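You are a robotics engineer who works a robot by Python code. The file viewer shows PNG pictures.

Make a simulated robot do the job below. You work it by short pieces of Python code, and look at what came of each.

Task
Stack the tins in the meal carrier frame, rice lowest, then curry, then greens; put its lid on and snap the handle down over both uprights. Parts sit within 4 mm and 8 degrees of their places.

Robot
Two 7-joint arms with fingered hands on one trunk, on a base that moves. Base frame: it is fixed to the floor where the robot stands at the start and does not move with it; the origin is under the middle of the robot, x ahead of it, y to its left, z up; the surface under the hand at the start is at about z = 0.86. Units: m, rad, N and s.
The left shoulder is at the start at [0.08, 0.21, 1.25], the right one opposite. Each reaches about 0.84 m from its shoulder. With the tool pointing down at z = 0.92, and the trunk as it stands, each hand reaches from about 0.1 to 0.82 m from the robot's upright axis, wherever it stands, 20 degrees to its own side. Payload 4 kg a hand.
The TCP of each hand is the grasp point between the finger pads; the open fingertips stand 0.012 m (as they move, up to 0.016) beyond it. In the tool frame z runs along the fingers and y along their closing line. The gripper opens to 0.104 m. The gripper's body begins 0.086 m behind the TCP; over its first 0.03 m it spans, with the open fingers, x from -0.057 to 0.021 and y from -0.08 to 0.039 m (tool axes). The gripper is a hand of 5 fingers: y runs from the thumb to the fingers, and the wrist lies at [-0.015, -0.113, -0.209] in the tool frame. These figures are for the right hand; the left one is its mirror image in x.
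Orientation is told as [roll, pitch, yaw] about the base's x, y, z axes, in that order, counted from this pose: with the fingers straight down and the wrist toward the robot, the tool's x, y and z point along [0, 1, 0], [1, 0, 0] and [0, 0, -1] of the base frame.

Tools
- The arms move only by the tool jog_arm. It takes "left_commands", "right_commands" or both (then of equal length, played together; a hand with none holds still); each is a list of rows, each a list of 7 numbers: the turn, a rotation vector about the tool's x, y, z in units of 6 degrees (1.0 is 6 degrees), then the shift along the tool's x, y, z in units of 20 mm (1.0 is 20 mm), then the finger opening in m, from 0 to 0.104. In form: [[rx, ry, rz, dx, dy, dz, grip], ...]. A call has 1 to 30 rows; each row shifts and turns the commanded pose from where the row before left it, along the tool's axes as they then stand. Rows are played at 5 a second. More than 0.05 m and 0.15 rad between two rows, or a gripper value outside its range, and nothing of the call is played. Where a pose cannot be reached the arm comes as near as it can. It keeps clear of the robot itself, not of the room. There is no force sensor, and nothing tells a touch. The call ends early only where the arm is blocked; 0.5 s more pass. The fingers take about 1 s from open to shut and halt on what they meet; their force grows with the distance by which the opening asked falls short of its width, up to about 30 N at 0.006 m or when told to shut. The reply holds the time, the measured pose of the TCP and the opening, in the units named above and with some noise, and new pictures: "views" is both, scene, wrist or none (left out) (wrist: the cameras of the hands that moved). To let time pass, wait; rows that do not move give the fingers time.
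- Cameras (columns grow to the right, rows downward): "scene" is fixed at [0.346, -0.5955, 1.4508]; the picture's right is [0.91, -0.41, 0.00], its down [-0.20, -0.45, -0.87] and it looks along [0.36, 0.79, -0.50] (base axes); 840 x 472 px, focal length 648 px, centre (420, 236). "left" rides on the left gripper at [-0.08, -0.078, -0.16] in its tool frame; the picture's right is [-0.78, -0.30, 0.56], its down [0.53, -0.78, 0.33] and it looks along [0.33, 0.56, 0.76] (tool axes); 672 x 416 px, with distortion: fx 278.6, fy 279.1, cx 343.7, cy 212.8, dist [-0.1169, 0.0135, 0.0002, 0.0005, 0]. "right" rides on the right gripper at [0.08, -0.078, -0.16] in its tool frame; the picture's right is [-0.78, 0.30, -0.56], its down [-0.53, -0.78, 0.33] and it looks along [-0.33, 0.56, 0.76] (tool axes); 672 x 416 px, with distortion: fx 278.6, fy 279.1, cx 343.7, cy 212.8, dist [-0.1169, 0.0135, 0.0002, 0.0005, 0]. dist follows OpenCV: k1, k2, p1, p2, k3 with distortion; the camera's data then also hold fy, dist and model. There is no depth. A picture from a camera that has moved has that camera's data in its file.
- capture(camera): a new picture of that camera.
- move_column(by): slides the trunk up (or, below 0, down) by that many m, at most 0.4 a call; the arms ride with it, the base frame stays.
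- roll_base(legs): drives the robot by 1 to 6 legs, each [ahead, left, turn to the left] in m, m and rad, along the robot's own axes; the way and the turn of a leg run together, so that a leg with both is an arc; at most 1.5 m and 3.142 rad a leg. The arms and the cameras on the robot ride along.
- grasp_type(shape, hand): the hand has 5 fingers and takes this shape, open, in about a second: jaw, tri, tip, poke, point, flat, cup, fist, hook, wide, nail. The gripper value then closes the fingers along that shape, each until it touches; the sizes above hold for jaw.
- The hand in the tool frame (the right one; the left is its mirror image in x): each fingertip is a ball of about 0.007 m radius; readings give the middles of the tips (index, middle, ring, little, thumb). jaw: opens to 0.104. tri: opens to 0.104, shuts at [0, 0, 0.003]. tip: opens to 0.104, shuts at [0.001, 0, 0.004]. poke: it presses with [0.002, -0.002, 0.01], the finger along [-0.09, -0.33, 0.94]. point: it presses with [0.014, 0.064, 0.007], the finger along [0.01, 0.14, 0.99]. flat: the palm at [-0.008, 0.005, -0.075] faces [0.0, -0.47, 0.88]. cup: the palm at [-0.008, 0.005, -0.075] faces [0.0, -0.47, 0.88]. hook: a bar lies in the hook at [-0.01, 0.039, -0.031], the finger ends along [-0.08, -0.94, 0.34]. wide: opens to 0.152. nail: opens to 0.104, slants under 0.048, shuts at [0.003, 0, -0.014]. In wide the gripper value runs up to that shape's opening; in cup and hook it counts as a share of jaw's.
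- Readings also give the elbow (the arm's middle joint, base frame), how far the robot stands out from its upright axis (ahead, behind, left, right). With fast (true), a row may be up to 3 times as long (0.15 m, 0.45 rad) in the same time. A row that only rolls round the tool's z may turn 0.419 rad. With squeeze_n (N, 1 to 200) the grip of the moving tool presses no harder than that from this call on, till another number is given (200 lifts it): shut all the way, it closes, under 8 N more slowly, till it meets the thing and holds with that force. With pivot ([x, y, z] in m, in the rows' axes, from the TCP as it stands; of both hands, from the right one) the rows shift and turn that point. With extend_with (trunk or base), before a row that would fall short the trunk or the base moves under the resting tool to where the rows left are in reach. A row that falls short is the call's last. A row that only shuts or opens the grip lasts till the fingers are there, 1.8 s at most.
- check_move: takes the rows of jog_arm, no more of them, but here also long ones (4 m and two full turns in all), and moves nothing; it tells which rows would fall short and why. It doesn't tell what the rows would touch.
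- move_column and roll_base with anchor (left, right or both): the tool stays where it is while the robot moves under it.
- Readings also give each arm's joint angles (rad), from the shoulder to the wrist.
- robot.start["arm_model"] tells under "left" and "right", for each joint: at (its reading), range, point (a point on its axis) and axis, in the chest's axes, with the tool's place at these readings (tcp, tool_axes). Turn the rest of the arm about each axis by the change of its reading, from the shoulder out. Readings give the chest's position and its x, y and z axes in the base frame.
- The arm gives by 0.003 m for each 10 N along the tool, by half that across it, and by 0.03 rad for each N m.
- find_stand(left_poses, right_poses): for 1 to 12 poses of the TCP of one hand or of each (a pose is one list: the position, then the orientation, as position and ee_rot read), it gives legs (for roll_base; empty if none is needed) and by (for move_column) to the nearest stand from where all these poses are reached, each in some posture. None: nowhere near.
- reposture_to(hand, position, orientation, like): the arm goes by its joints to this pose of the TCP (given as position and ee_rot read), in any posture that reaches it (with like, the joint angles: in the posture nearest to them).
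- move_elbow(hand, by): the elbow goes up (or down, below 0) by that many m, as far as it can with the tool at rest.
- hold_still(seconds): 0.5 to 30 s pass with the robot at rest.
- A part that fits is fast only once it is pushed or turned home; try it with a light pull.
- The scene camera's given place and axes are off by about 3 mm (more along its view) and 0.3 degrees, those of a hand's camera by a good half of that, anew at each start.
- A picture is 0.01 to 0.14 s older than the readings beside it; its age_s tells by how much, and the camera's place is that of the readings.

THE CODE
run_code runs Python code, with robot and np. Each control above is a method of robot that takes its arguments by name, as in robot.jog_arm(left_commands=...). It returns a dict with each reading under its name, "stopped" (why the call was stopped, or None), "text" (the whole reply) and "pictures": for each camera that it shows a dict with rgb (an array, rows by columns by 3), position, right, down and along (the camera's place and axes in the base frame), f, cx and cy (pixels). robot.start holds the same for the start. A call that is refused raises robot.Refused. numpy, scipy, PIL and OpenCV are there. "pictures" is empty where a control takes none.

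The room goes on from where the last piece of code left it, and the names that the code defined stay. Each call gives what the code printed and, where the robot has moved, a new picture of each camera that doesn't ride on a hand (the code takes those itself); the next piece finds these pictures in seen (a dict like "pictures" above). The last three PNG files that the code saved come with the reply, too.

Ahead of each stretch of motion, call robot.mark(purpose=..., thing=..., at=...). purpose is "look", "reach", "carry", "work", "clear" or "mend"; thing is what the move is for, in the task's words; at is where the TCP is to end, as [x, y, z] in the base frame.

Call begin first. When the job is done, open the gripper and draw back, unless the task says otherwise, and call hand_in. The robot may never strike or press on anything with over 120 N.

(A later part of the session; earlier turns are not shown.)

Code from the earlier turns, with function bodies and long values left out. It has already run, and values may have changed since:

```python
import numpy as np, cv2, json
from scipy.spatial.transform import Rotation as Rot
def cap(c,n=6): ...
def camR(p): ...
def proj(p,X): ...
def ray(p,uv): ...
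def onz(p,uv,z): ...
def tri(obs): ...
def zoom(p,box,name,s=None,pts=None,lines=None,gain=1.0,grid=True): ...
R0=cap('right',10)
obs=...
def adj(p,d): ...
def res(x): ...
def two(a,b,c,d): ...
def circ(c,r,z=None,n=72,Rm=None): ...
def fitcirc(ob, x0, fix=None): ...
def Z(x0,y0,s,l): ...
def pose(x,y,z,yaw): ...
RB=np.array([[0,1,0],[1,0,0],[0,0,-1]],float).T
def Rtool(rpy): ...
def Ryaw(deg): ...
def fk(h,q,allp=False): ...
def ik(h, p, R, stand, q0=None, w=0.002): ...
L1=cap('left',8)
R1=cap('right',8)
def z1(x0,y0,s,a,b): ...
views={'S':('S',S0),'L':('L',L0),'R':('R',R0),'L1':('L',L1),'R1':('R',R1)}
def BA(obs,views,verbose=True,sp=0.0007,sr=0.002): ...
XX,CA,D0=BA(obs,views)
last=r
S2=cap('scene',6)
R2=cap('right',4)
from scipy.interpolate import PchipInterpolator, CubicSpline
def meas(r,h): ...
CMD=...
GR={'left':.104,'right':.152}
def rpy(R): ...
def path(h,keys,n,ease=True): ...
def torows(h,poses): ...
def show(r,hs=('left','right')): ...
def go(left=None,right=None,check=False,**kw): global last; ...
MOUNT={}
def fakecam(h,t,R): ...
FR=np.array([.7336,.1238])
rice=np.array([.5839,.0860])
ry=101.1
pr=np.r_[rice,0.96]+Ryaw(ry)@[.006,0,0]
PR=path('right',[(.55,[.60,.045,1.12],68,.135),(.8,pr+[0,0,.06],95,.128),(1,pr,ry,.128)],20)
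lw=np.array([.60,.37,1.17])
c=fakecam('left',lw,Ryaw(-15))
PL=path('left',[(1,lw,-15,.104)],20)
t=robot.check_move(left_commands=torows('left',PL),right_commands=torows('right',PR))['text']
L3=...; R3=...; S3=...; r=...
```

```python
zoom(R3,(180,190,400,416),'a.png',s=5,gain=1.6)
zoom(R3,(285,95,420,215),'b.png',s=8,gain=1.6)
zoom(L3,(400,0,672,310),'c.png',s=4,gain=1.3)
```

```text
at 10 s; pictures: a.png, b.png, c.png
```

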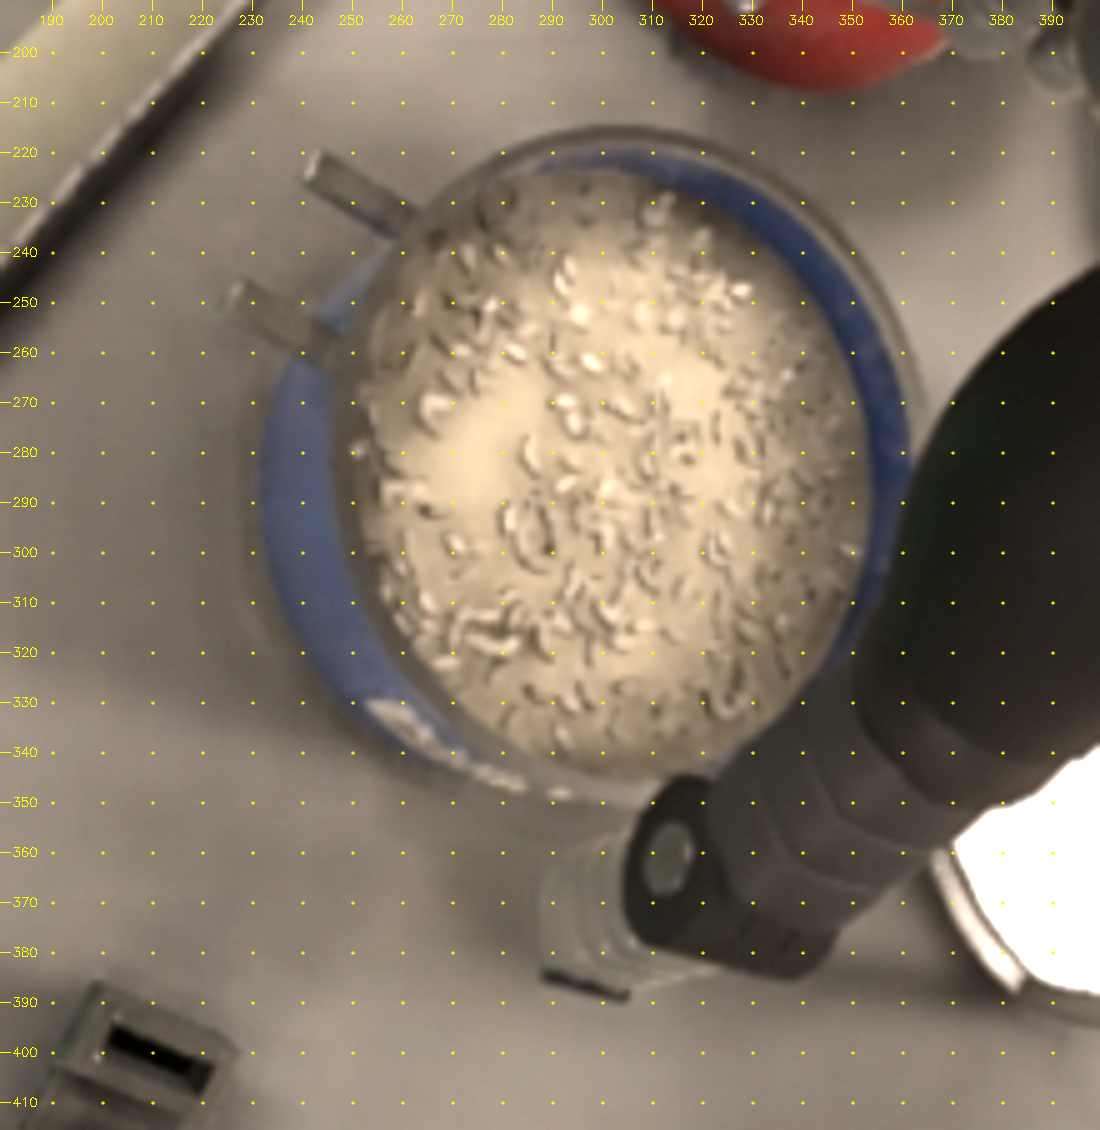

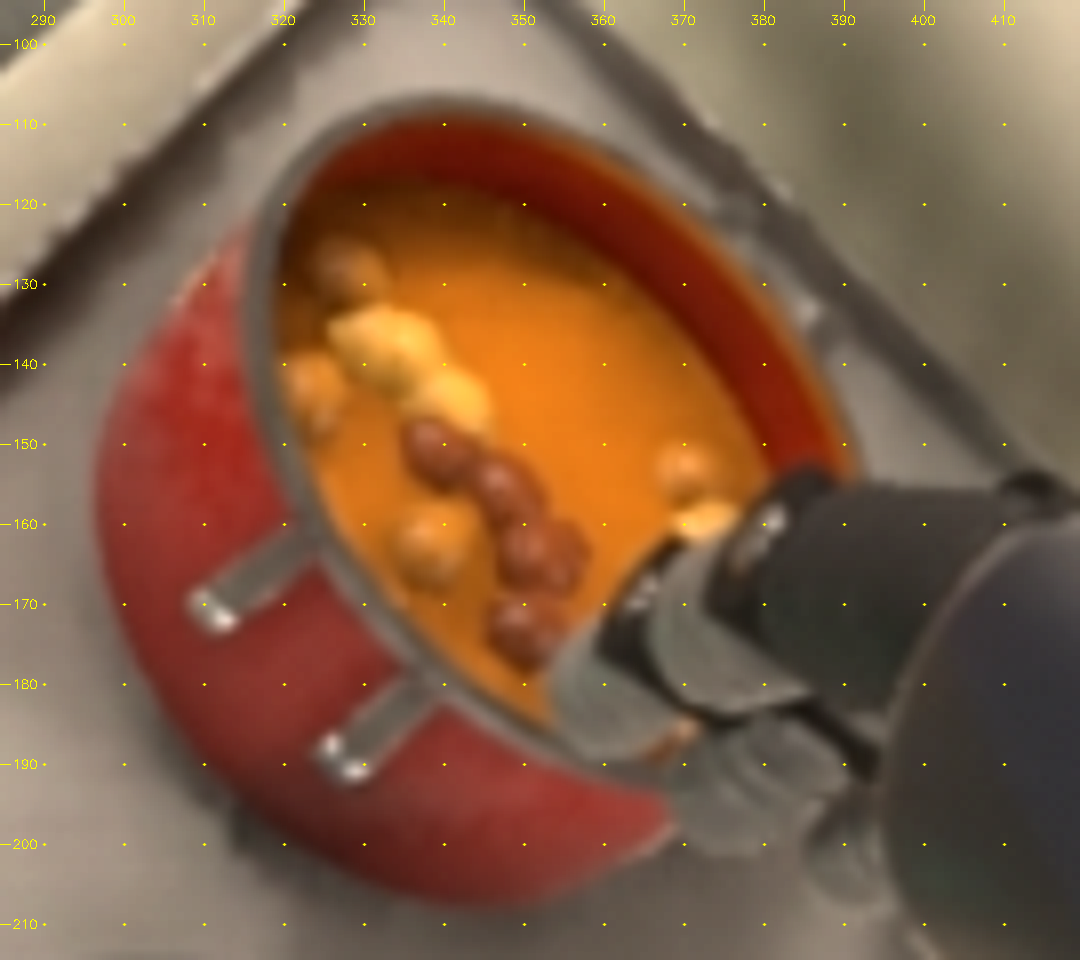

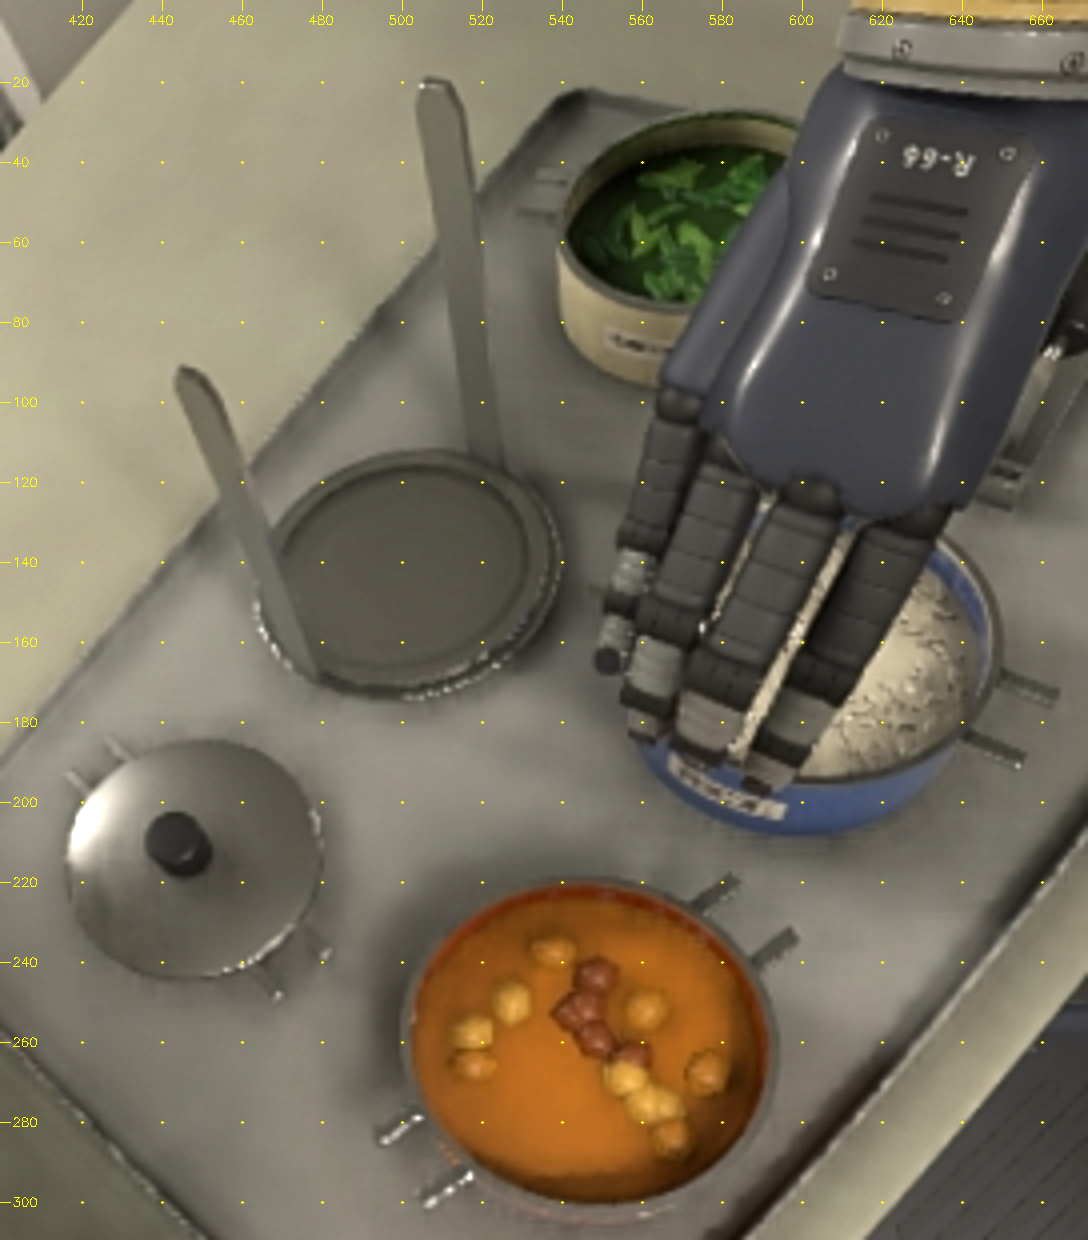

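```python
views['R3']=('R',R3); views['L3']=('L',L3)
add={'R3':{'rA':z1(180,190,5,310,167),'rB':z1(180,190,5,231,298),'hL':z1(180,190,5,160,1058),'cE':z1(285,95,8,209,616),'cF':z1(285,95,8,340,763)},
'L3':{'upR':z1(400,0,4,436,83),'upL':z1(400,0,4,187,371),'knob':z1(400,0,4,173,837),'rA':z1(400,0,4,1024,760),'rB':z1(400,0,4,1059,697),'cE':z1(400,0,4,795,935),'cF':z1(400,0,4,736,879),'cG':z1(400,0,4,424,1203),'cH':z1(400,0,4,378,1141),
 'lN':z1(400,0,4,281,998),'lO':z1(400,0,4,328,957),'lP':z1(400,0,4,66,773),'lQ':z1(400,0,4,107,737),'gK':z1(400,0,4,517,211),'gM':z1(400,0,4,534,173)}}
for c in add:
    for n,uv in add[c].items(): obs[n][c]=uv
XX,CA,D0=BA(obs,views)
two('rA','rB','rC','rD');two('cE','cF','cG','cH');two('gI','gJ','gK','gM');two('lN','lO','lP','lQ');two('upR','upR','upL','upL');two('hR','hR','hL','hL')
print('rice',fitcirc([(CA['S'],Z(265,240,8,[(512,655),(850,442),(1160,625),(830,852),(620,800),(1080,770),(640,497),(1060,490)])),
 (CA['L'],Z(385,120,6,[(585,300),(870,55),(1132,262),(850,506),(680,465),(1050,435),(700,105),(1050,112)])),
 (CA['R3'],Z(180,190,5,[(330,460),(620,124),(880,295),(780,178),(450,185),(395,680),(345,580),(530,780)])),
 (CA['R'],Z(0,115,7,[(705,630),(1010,378),(1322,640),(1030,908),(800,460),(1230,460)]))],[.5855,.0867,.909,.056]))
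```

```text
[[ 0.0031  0.      0.0049  0.0028  0.0035 -0.003 ]
 [ 0.0007 -0.0021 -0.0006 -0.0016  0.0012  0.0003]
 [ 0.0011  0.0014  0.0008 -0.0016  0.002   0.001 ]
 [-0.0001 -0.0001 -0.0008  0.0001  0.0013 -0.0004]
 [ 0.0002  0.0005 -0.0003 -0.0005 -0.0009 -0.0003]
 [ 0.0002  0.      0.0005 -0.0004 -0.0002 -0.0009]
 [-0.0001 -0.0002 -0.0001  0.0003  0.0016  0.0005]
 [ 0.0001 -0.0001  0.0005 -0.0003 -0.      0.0001]
 [ 0.     -0.0002  0.0002 -0.0001 -0.0007  0.0014]] 0.42735508285894286
upR [0.7381 0.0613 1.0666] 
upL [0.7299 0.1821 1.0663] 
knob [0.7085 0.276  0.895 ] 
rA [0.511  0.082  0.9105] {'L': array([0.7, 1.6])}
rB [0.5157 0.058  0.9105] 
rC [0.6529 0.1096 0.9094] 
rD [0.6575 0.0865 0.9095] {'L1': array([-1.3, -0.4])}
cE [0.5247 0.1687 0.9093] 
cF [0.5484 0.1655 0.9097] 
cG [0.5448 0.3103 0.9118] 
cH [0.5687 0.307  0.9107] 
gI [ 0.65   -0.0657  0.9098] 
gJ [ 0.6567 -0.0892  0.9105] 
gK [ 0.7894 -0.0274  0.91  ] 
gM [ 0.7962 -0.0505  0.9096] 
lN [0.638  0.293  0.8711] 
lO [0.637  0.2687 0.8704] 
lP [0.7839 0.2844 0.867 ] 
lQ [0.7812 0.2594 0.8703] 
hL [ 0.5808 -0.0283  0.8771] {'S': array([ 1.4, -0.2])}
hR [ 0.5984 -0.1486  0.8785] 
centre [0.5843 0.084  0.91  ] len 0.1446075473162962 ang 11.208653837589308 gap 0.0245204867017254 0.023547876458643525
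centre [0.5466 0.2379 0.9104] len 0.143013117952982 ang 81.88726888510533 gap 0.023953717378635882 0.024122181874704548
centre [ 0.723  -0.0582  0.91  ] len 0.14468260461543112 ang 15.41952923165362 gap 0.024479573566383042 0.02412481537812332
centre [0.71   0.2764 0.8697] len 0.1453325013540025 ang -3.533927842006238 gap 0.024400790623589453 0.02534778182865081
centre [0.734  0.1217 1.0664] len 0.12110395283912583 ang 93.84368787041919 gap 0.0 0.0
centre [ 0.5896 -0.0885  0.8778] len 0.12157192912867161 ang 98.34987831993641 gap 0.0 0.0
rice (array([0.5838, 0.0832, 0.9148, 0.0555]), np.float64(0.6054755077688839))
at 10 s; pictures: none, as the robot has not moved
```

```python
def onplane(p,uv,t,R,x):
    o=R.T@(p['position']-t); v=R.T@ray(p,uv); return o+v*(x-o[0])/v[0]
t,R=meas(last,'right')
print('0.129 thumb IP',onplane(CA['R3'],(313.5,361),t,R,.009),'idx DIP',onplane(CA['R3'],(365,168.5),t,R,.013),'PIP',onplane(CA['R3'],(379,162),t,R,.014))
print('tips px',proj(CA['R3'],t+np.array(last['right_fingertips'])@R.T))
t0,R0_=meas(robot.start,'right')
print('0.104 thumb IP',onplane(CA['R'],(311,331),t0,R0_,.009),'idx DIP',onplane(CA['R'],(355,190),t0,R0_,.013),'PIP',onplane(CA['R'],(367,184),t0,R0_,.014))
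print('scene 0.104 thumb IP',onplane(CA['S'],(323,201),t0,R0_,-.009),'MCP',onplane(CA['S'],(327,163),t0,R0_,0),'idx DIP',onplane(CA['S'],(427,185),t0,R0_,-.002))
t2,R2_=np.array([.7136,-.0937,1.2478]),Rtool([-.003,.003,-.004])
print('scene .15 thumb IP',onplane(CA['S'],(495.5,95),t2,R2_,-.009),'MCP',onplane(CA['S'],(513,59),t2,R2_,0),'idx DIP',onplane(CA['S'],(614,70),t2,R2_,-.002),'PIP',onplane(CA['S'],(606,50),t2,R2_,-.002))
zoom(R0,(270,140,440,380),'a.png',s=5,gain=1.7)
zoom(S3,(240,0,380,100),'b.png',s=8,gain=1.5)
```

```text
0.129 thumb IP [ 0.009  -0.0653 -0.03  ] idx DIP [ 0.013   0.0719 -0.0179] PIP [ 0.014   0.0644 -0.0381]
tips px [[361.4896 181.051 ]
 [376.3975 193.4348]
 [393.1199 202.4189]
 [419.9885 209.5779]
 [301.1462 373.9872]]
0.104 thumb IP [ 0.009  -0.0515 -0.0154] idx DIP [ 0.013   0.0494 -0.0144] PIP [ 0.014   0.0449 -0.0315]
scene 0.104 thumb IP [-0.009  -0.0511 -0.0192] MCP [ 0.     -0.0426 -0.0498] idx DIP [-0.002   0.0516 -0.0122]
scene .15 thumb IP [-0.009  -0.0649 -0.0235] MCP [ 0.     -0.0436 -0.0516] idx DIP [-0.002   0.072  -0.0301] PIP [-0.002   0.0586 -0.0507]
at 10 s; pictures: a.png, b.png
```

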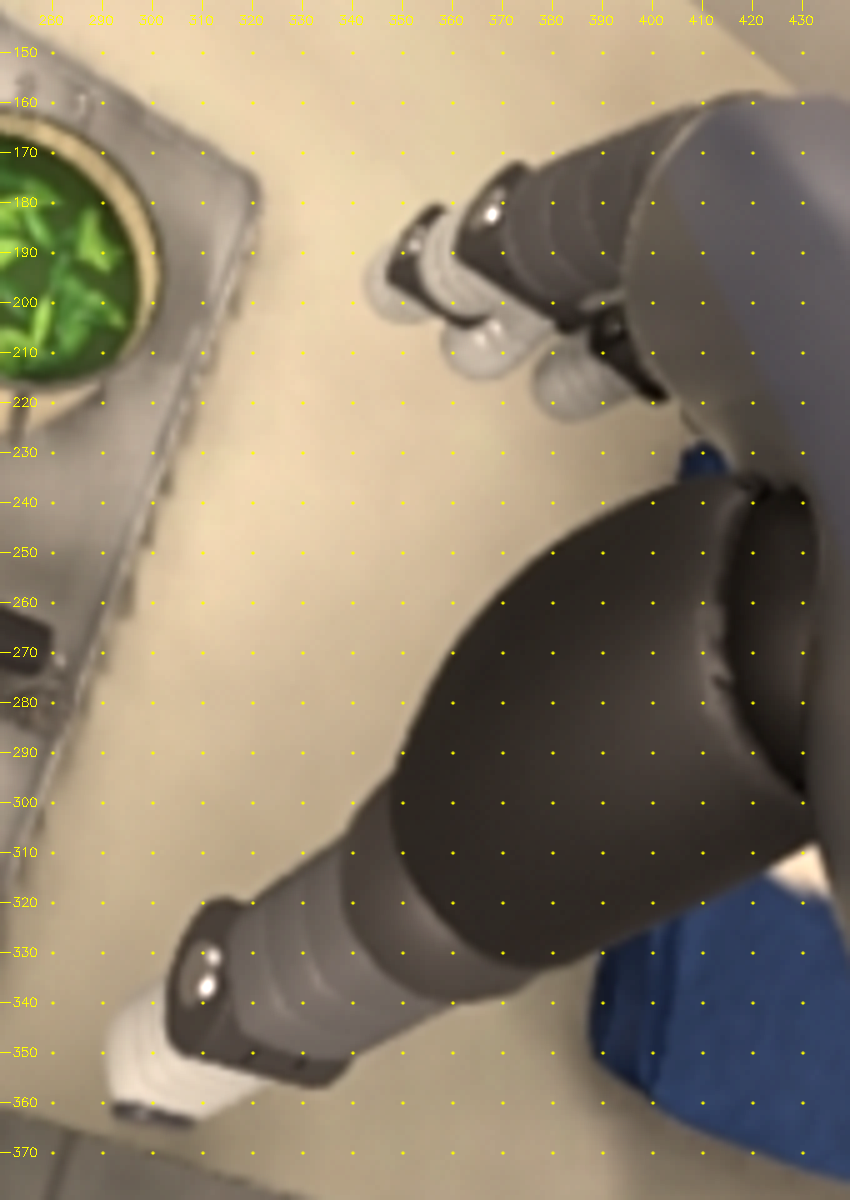

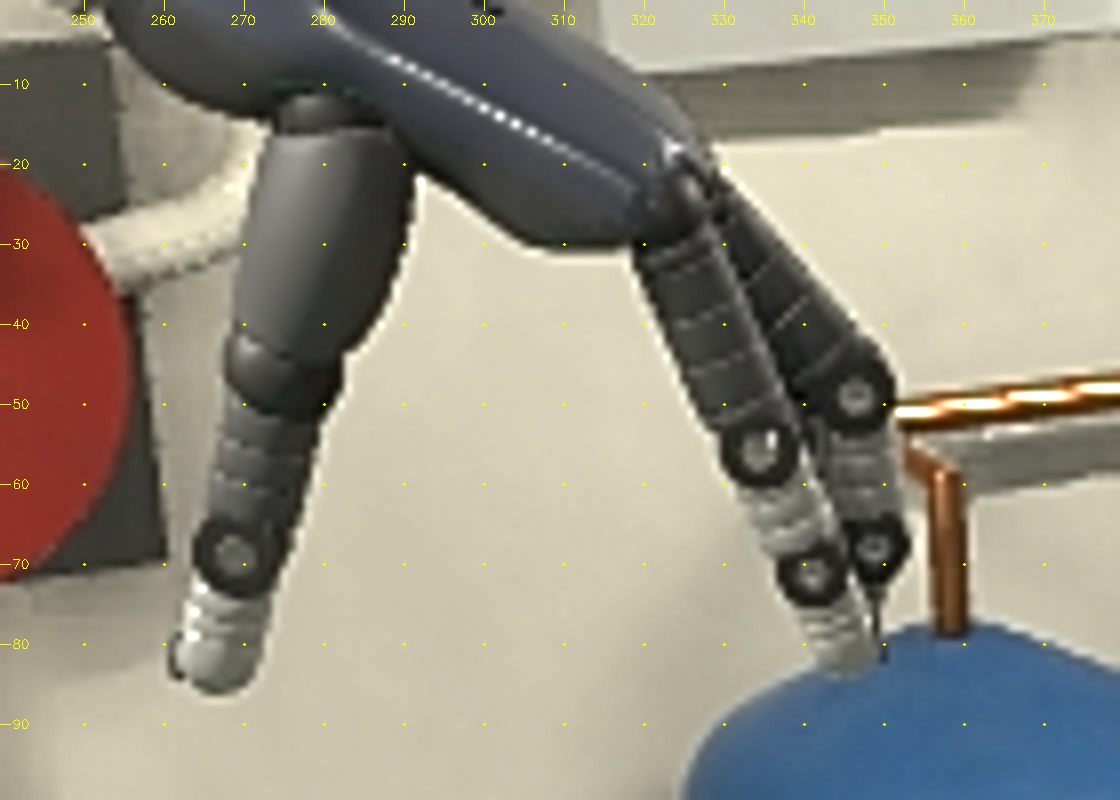

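```python
def sync(h,k=0.7,kr=0.0):
    p,R=meas(last,h); p0,R0=CMD[h]
    CMD[h]=(p0+k*(p-p0),Rot.from_rotvec(kr*Rot.from_matrix(R@R0.T).as_rotvec()).as_matrix()@R0)
sync('right'); sync('left',.6)
FR=np.array([.7340,.1217]); FY=3.85
rice=np.array([.5841,.0838]); ry=101.2
pg=np.r_[rice,0.897]+Ryaw(ry)@[.006,0,0]
robot.mark(purpose='reach',thing='rice tin',at=pg.tolist())
PR=path('right',[(.4,pg+[0,0,.036],ry,.142),(1,pg,ry,.142)],6)
r=go(right=PR)
R4a=cap('right',3)
r=go(right=[(pg,Ryaw(ry),0.09)],squeeze_n=20)
S4=cap('scene',6); R4=cap('right',6); L4=cap('left',6)
zoom(adj(R4,D0['R']),(200,130,480,416),'a.png',s=4,gain=1.6,lines=[circ([*rice,.914],.0555)],grid=False)
zoom(adj(L4,D0['L']),(500,60,672,230),'b.png',s=6,gain=1.4,lines=[circ([*rice,.914],.0555)],grid=False)
zoom(adj(S4,D0['S']),(290,240,450,390),'c.png',s=7,gain=1.5,lines=[circ([*rice,.914],.0555)],grid=False)
```

```text
t 11.4 stopped None
right [0.5767 0.0812 0.8971] rpy [  0.4    0.06 101.18] err mm [-1.5 -1.4  0.1] deg [-0.13  0.38 -0.02] gap 0.1424 elbow [0.3149, -0.0518, 1.07]
   q [-1.131, 0.632, 1.075, 1.306, 0.098, -1.674, -1.6] tips [[0.006, 0.0772, -0.0098], [-0.0109, 0.0782, -0.0087], [-0.0273, 0.0769, -0.0124], [-0.0435, 0.074, -0.0329], [0.0001, -0.0789, -0.0101]]
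t 12.7 stopped None
right [0.5765 0.0832 0.8979] rpy [  0.29   0.17 101.24] err mm [-1.7  0.6  0.9] deg [-0.22  0.25  0.04] gap 0.1225 elbow [0.3141, -0.0509, 1.0717]
   q [-1.133, 0.634, 1.075, 1.307, 0.098, -1.674, -1.597] tips [[0.0062, 0.0618, 0.0009], [-0.0109, 0.0611, 0.0018], [-0.0265, 0.0571, 0.0002], [-0.0432, 0.0558, -0.0174], [0.0011, -0.0697, -0.0047]]
at 13 s; pictures: scene, a.png, b.png, c.png
```

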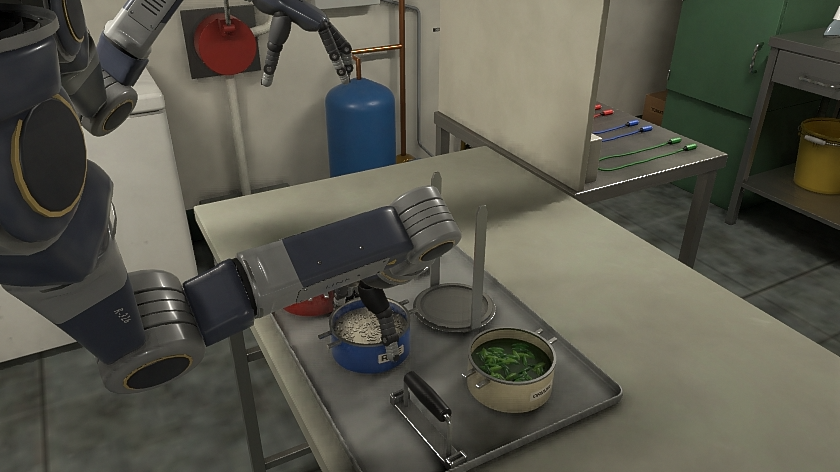

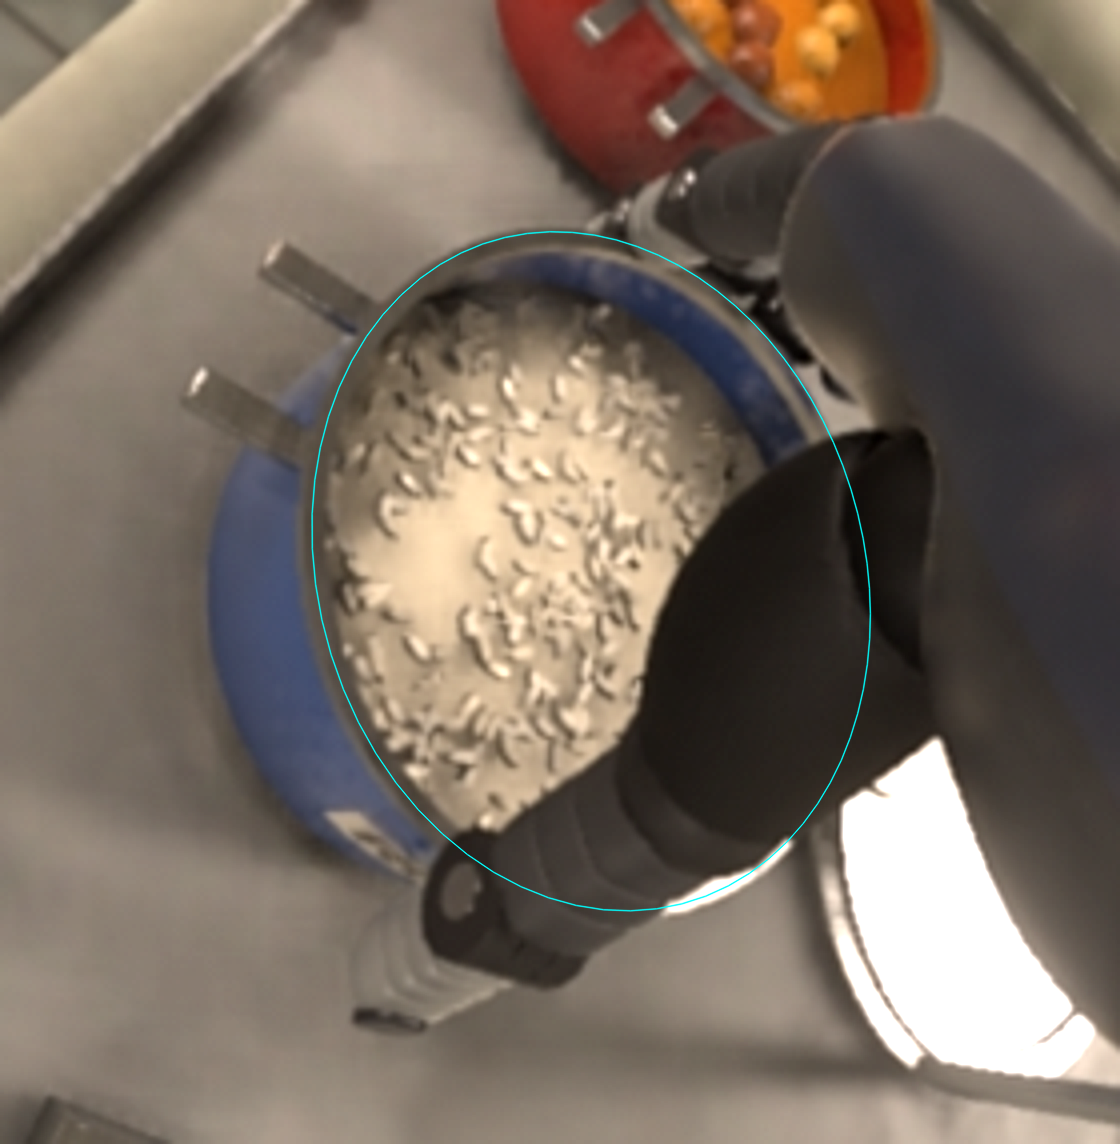

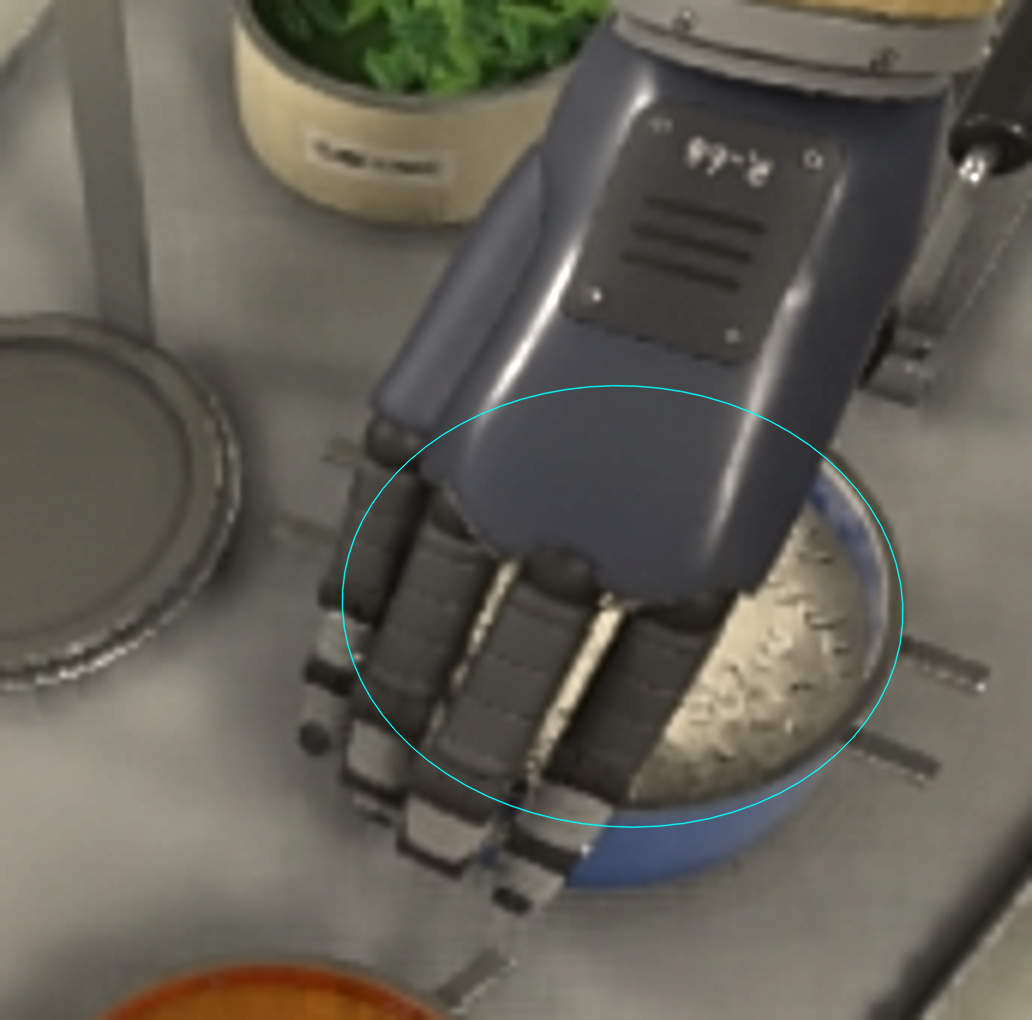

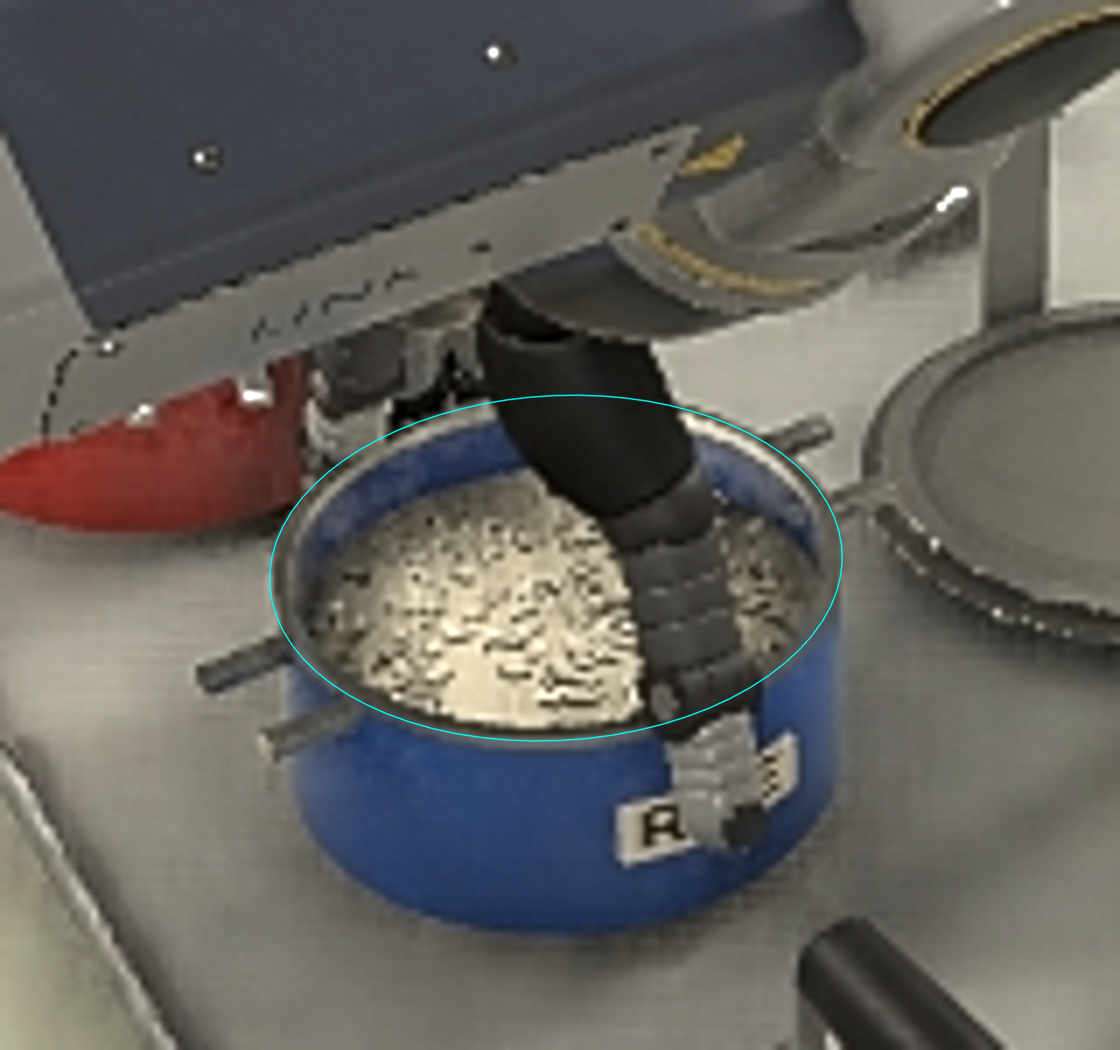

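```python
robot.mark(purpose='carry',thing='rice tin',at=[0.734,0.128,0.90])
PR=path('right',[(1,pg+[0,0,.03],ry,.09)],4)
r=go(right=PR)
S5=cap('scene',6); R5=cap('right',6); L5=cap('left',6)
zoom(adj(R5,D0['R']),(200,130,480,416),'a.png',s=4,gain=1.6,lines=[circ([*rice,.944],.0555)],grid=False)
zoom(adj(S5,D0['S']),(290,240,450,390),'c.png',s=7,gain=1.5,lines=[circ([*rice,.944],.0555)],grid=False)
```

```text
t 13.9 stopped None
right [0.5782 0.0814 0.927 ] rpy [  0.29   0.06 101.24] err mm [-0.  -1.2  0. ] deg [-0.11  0.27  0.04] gap 0.1161 elbow [0.3172, -0.0404, 1.0796]
   q [-1.134, 0.674, 1.068, 1.372, 0.068, -1.754, -1.574] tips [[0.0063, 0.0502, 0.0051], [-0.011, 0.0552, 0.0042], [-0.0266, 0.0522, -0.0004], [-0.0434, 0.0524, -0.0159], [-0.0002, -0.0583, -0.0004]]
at 15 s; pictures: scene, a.png, c.png
```

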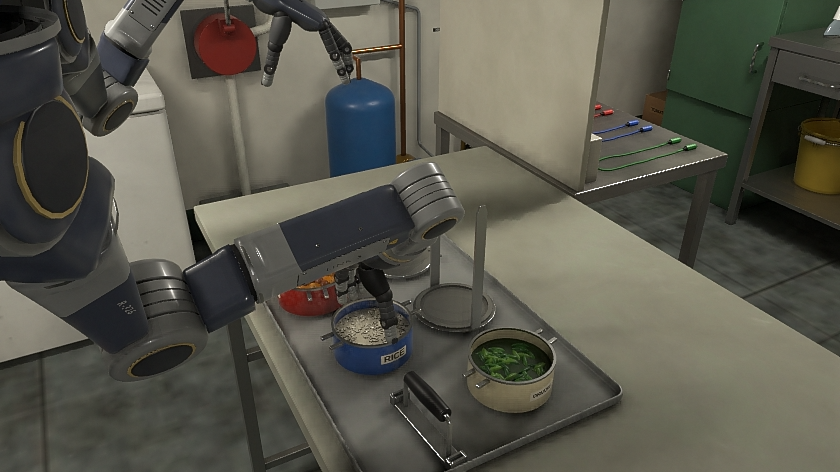

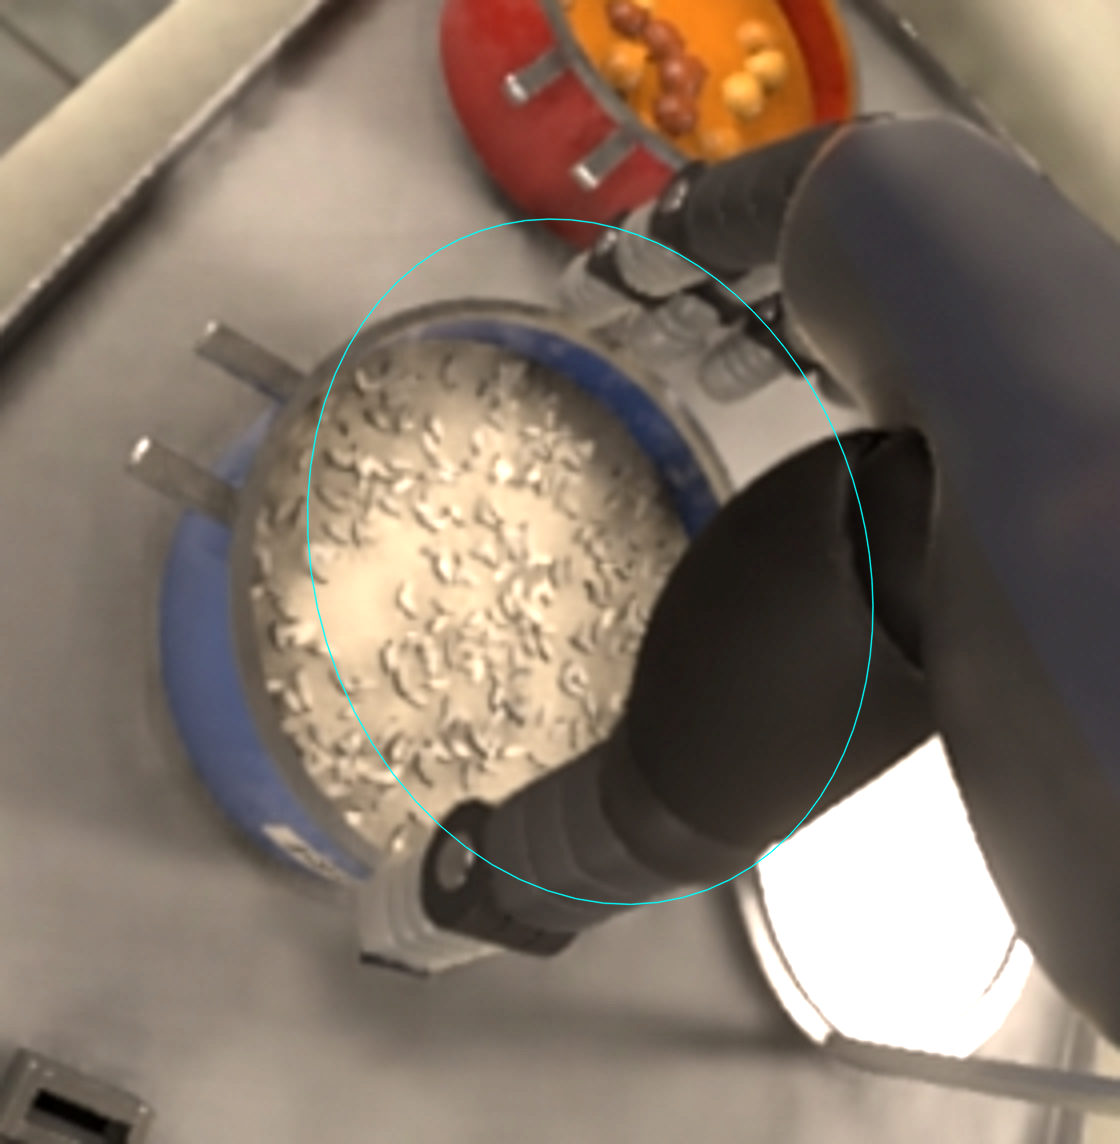

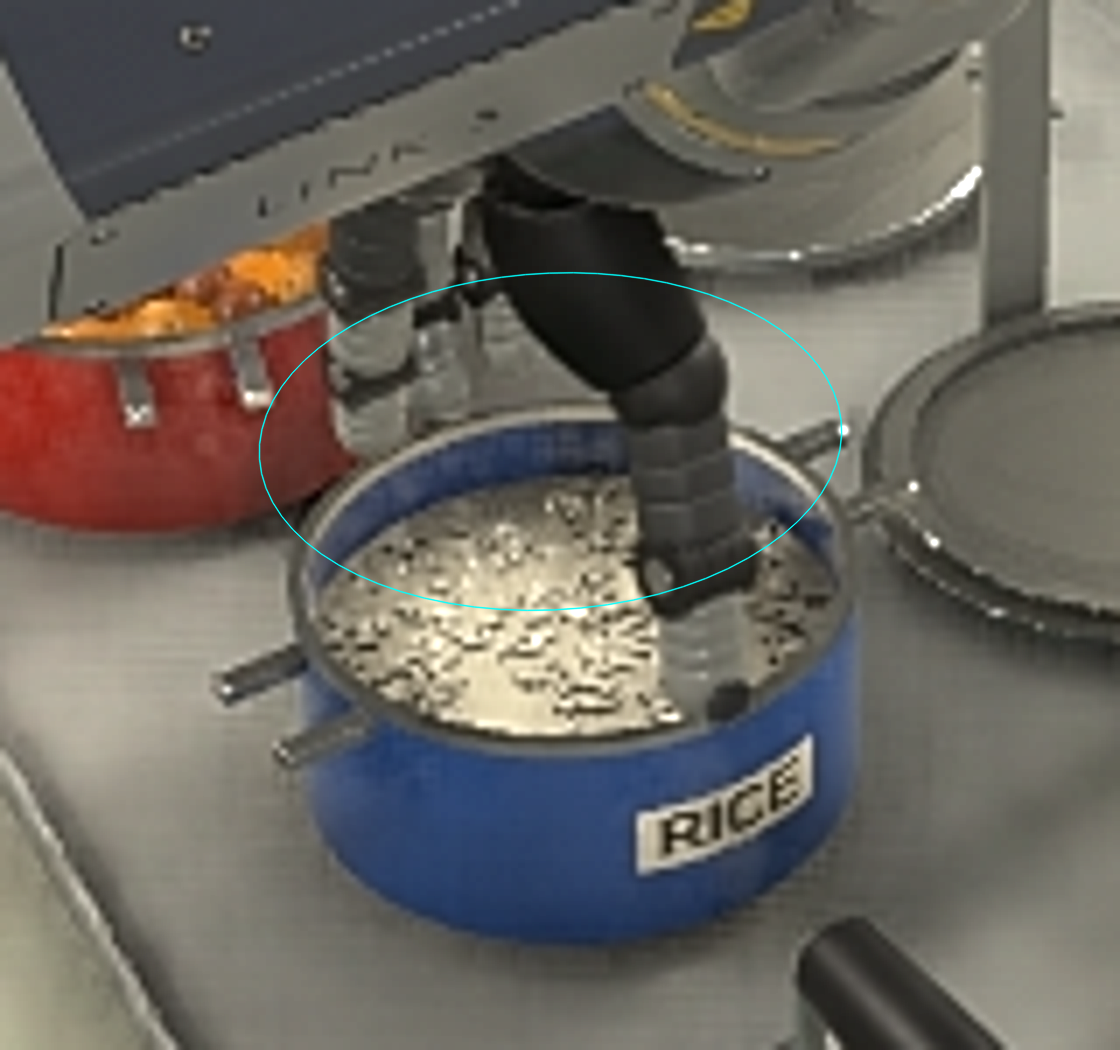

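```python
def A_(p,c): return adj(p,D0[c])
R5a,S5a=A_(R5,'R'),A_(S5,'S')
for n,uv in (('A',z1(200,130,4,205,337)),('B',z1(200,130,4,137,455))): print(n,onz(R5a,uv,.9105))
Q={n:onz(S5a,z1(290,240,7,*uv),.910) for n,uv in dict(A=(218,690),B=(280,758),C=(845,432),D=(914,488)).items()}
print(Q); v=Q['C']+Q['D']-Q['A']-Q['B']; print(sum(Q.values())/4,np.degrees(np.arctan2(v[1],v[0])))
print(fitcirc([(R5a,Z(200,130,4,[(230,580),(470,298),(620,345),(725,470),(310,372),(260,720),(330,830)])),(S5a,Z(290,240,7,[(287,585),(570,403),(860,570),(570,760),(380,717),(780,700),(400,450)]))],[.587,.082,.913,.0555]))
t,R=meas(last,'right'); R6=cap('right',3)
zoom(A_(R6,'R'),(200,130,480,416),'a.png',s=4,gain=1.6,pts=t+np.array(last['right_fingertips'])@R.T,grid=False)
```

```text
A [0.513  0.0763 0.9105]
B [0.5178 0.0532 0.9105]
{'A': array([0.5133, 0.0764, 0.91  ]), 'B': array([0.518 , 0.0525, 0.91  ]), 'C': array([0.6546, 0.1048, 0.91  ]), 'D': array([0.6595, 0.0815, 0.91  ])}
[0.5863 0.0788 0.91  ] 11.482317526409219
(array([0.5866, 0.0818, 0.9112, 0.0564]), np.float64(0.39278153866909393))
at 15 s; pictures: a.png
```

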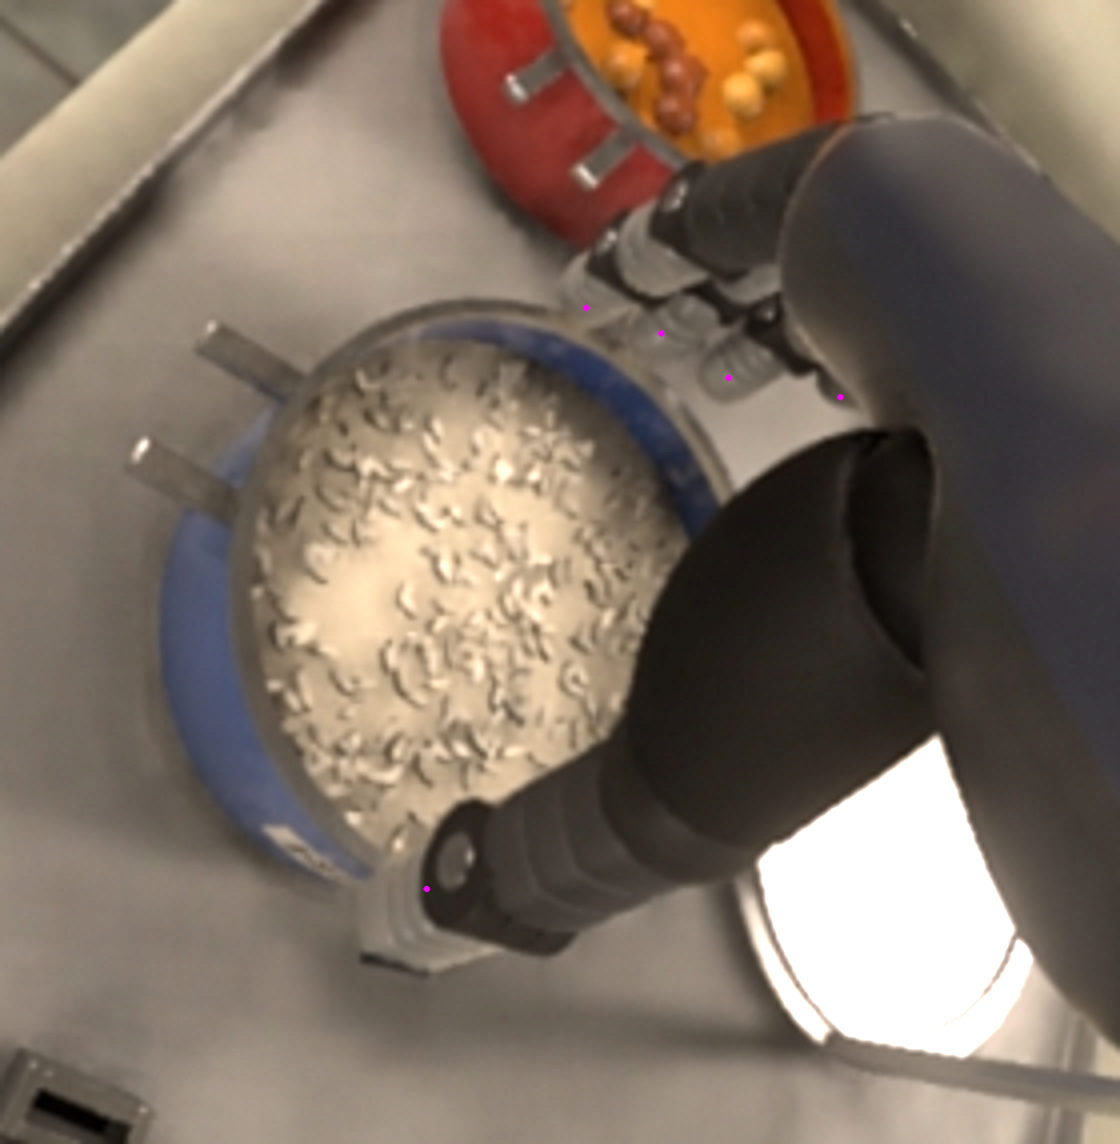

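```python
rice=np.array([.5864,.0800]); ry=101.4
Rg=Ryaw(ry)
pg=np.r_[rice,0.892]+Rg@[.005,-.012,0]+[.001,.001,0]
robot.mark(purpose='mend',thing='rice tin',at=pg.tolist())
p0=CMD['right'][0]
pm=pg+Rg@[0,.005,0]
PR=[(p0+(pm-p0)*[.3,.3,0],Rg,.152),(p0+(pm-p0)*[.7,.7,0],Rg,.152),(p0+(pm-p0)*[1,1,.15],Rg,.152),(p0+(pm-p0)*[1,1,.45],Rg,.152),(p0+(pm-p0)*[1,1,.75],Rg,.152),(pm*.5+pg*.5+[0,0,.002],Rg,.152),(pg,Rg,.152)]
r=go(right=PR)
R7a=cap('right',3)
r=go(right=[(pg,Rg,0.0)],squeeze_n=200)
S7=cap('scene',6); R7=cap('right',6); L7=cap('left',6)
zoom(A_(R7a,'R'),(200,100,480,416),'a.png',s=3,gain=1.6,lines=[circ([*rice,.9125],.0555)],grid=False)
zoom(A_(R7,'R'),(200,100,480,416),'b.png',s=3,gain=1.6,lines=[circ([*rice,.9125],.0555)],grid=False)
zoom(A_(S7,'S'),(290,240,450,390),'c.png',s=7,gain=1.5,lines=[circ([*rice,.9125],.0555)],grid=False)
```

```text
t 16.5 stopped None
right [0.584  0.0675 0.8912] rpy [  0.34   0.11 101.18] err mm [-0.9 -0.7 -0.8] deg [-0.18  0.31 -0.22] gap 0.1516 elbow [0.3194, -0.0535, 1.0705]
   q [-1.087, 0.628, 1.073, 1.292, 0.101, -1.682, -1.637] tips [[0.0061, 0.0821, -0.0139], [-0.0114, 0.0827, -0.0128], [-0.0274, 0.0835, -0.0171], [-0.0451, 0.0768, -0.0372], [0.0005, -0.0838, -0.0151]]
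t 19.4 stopped None
right [0.5845 0.067  0.8921] rpy [  0.4    0.17 101.18] err mm [-0.4 -1.2  0.1] deg [-0.25  0.36 -0.22] gap 0.1239 elbow [0.3236, -0.0545, 1.0691]
   q [-1.087, 0.628, 1.073, 1.295, 0.101, -1.686, -1.635] tips [[0.0057, 0.07, -0.0061], [-0.0108, 0.0697, -0.0003], [-0.0284, 0.0651, -0.0039], [-0.0437, 0.0628, -0.0219], [-0.0004, -0.0497, 0.0022]]
at 19 s; pictures: scene, a.png, b.png, c.png
```

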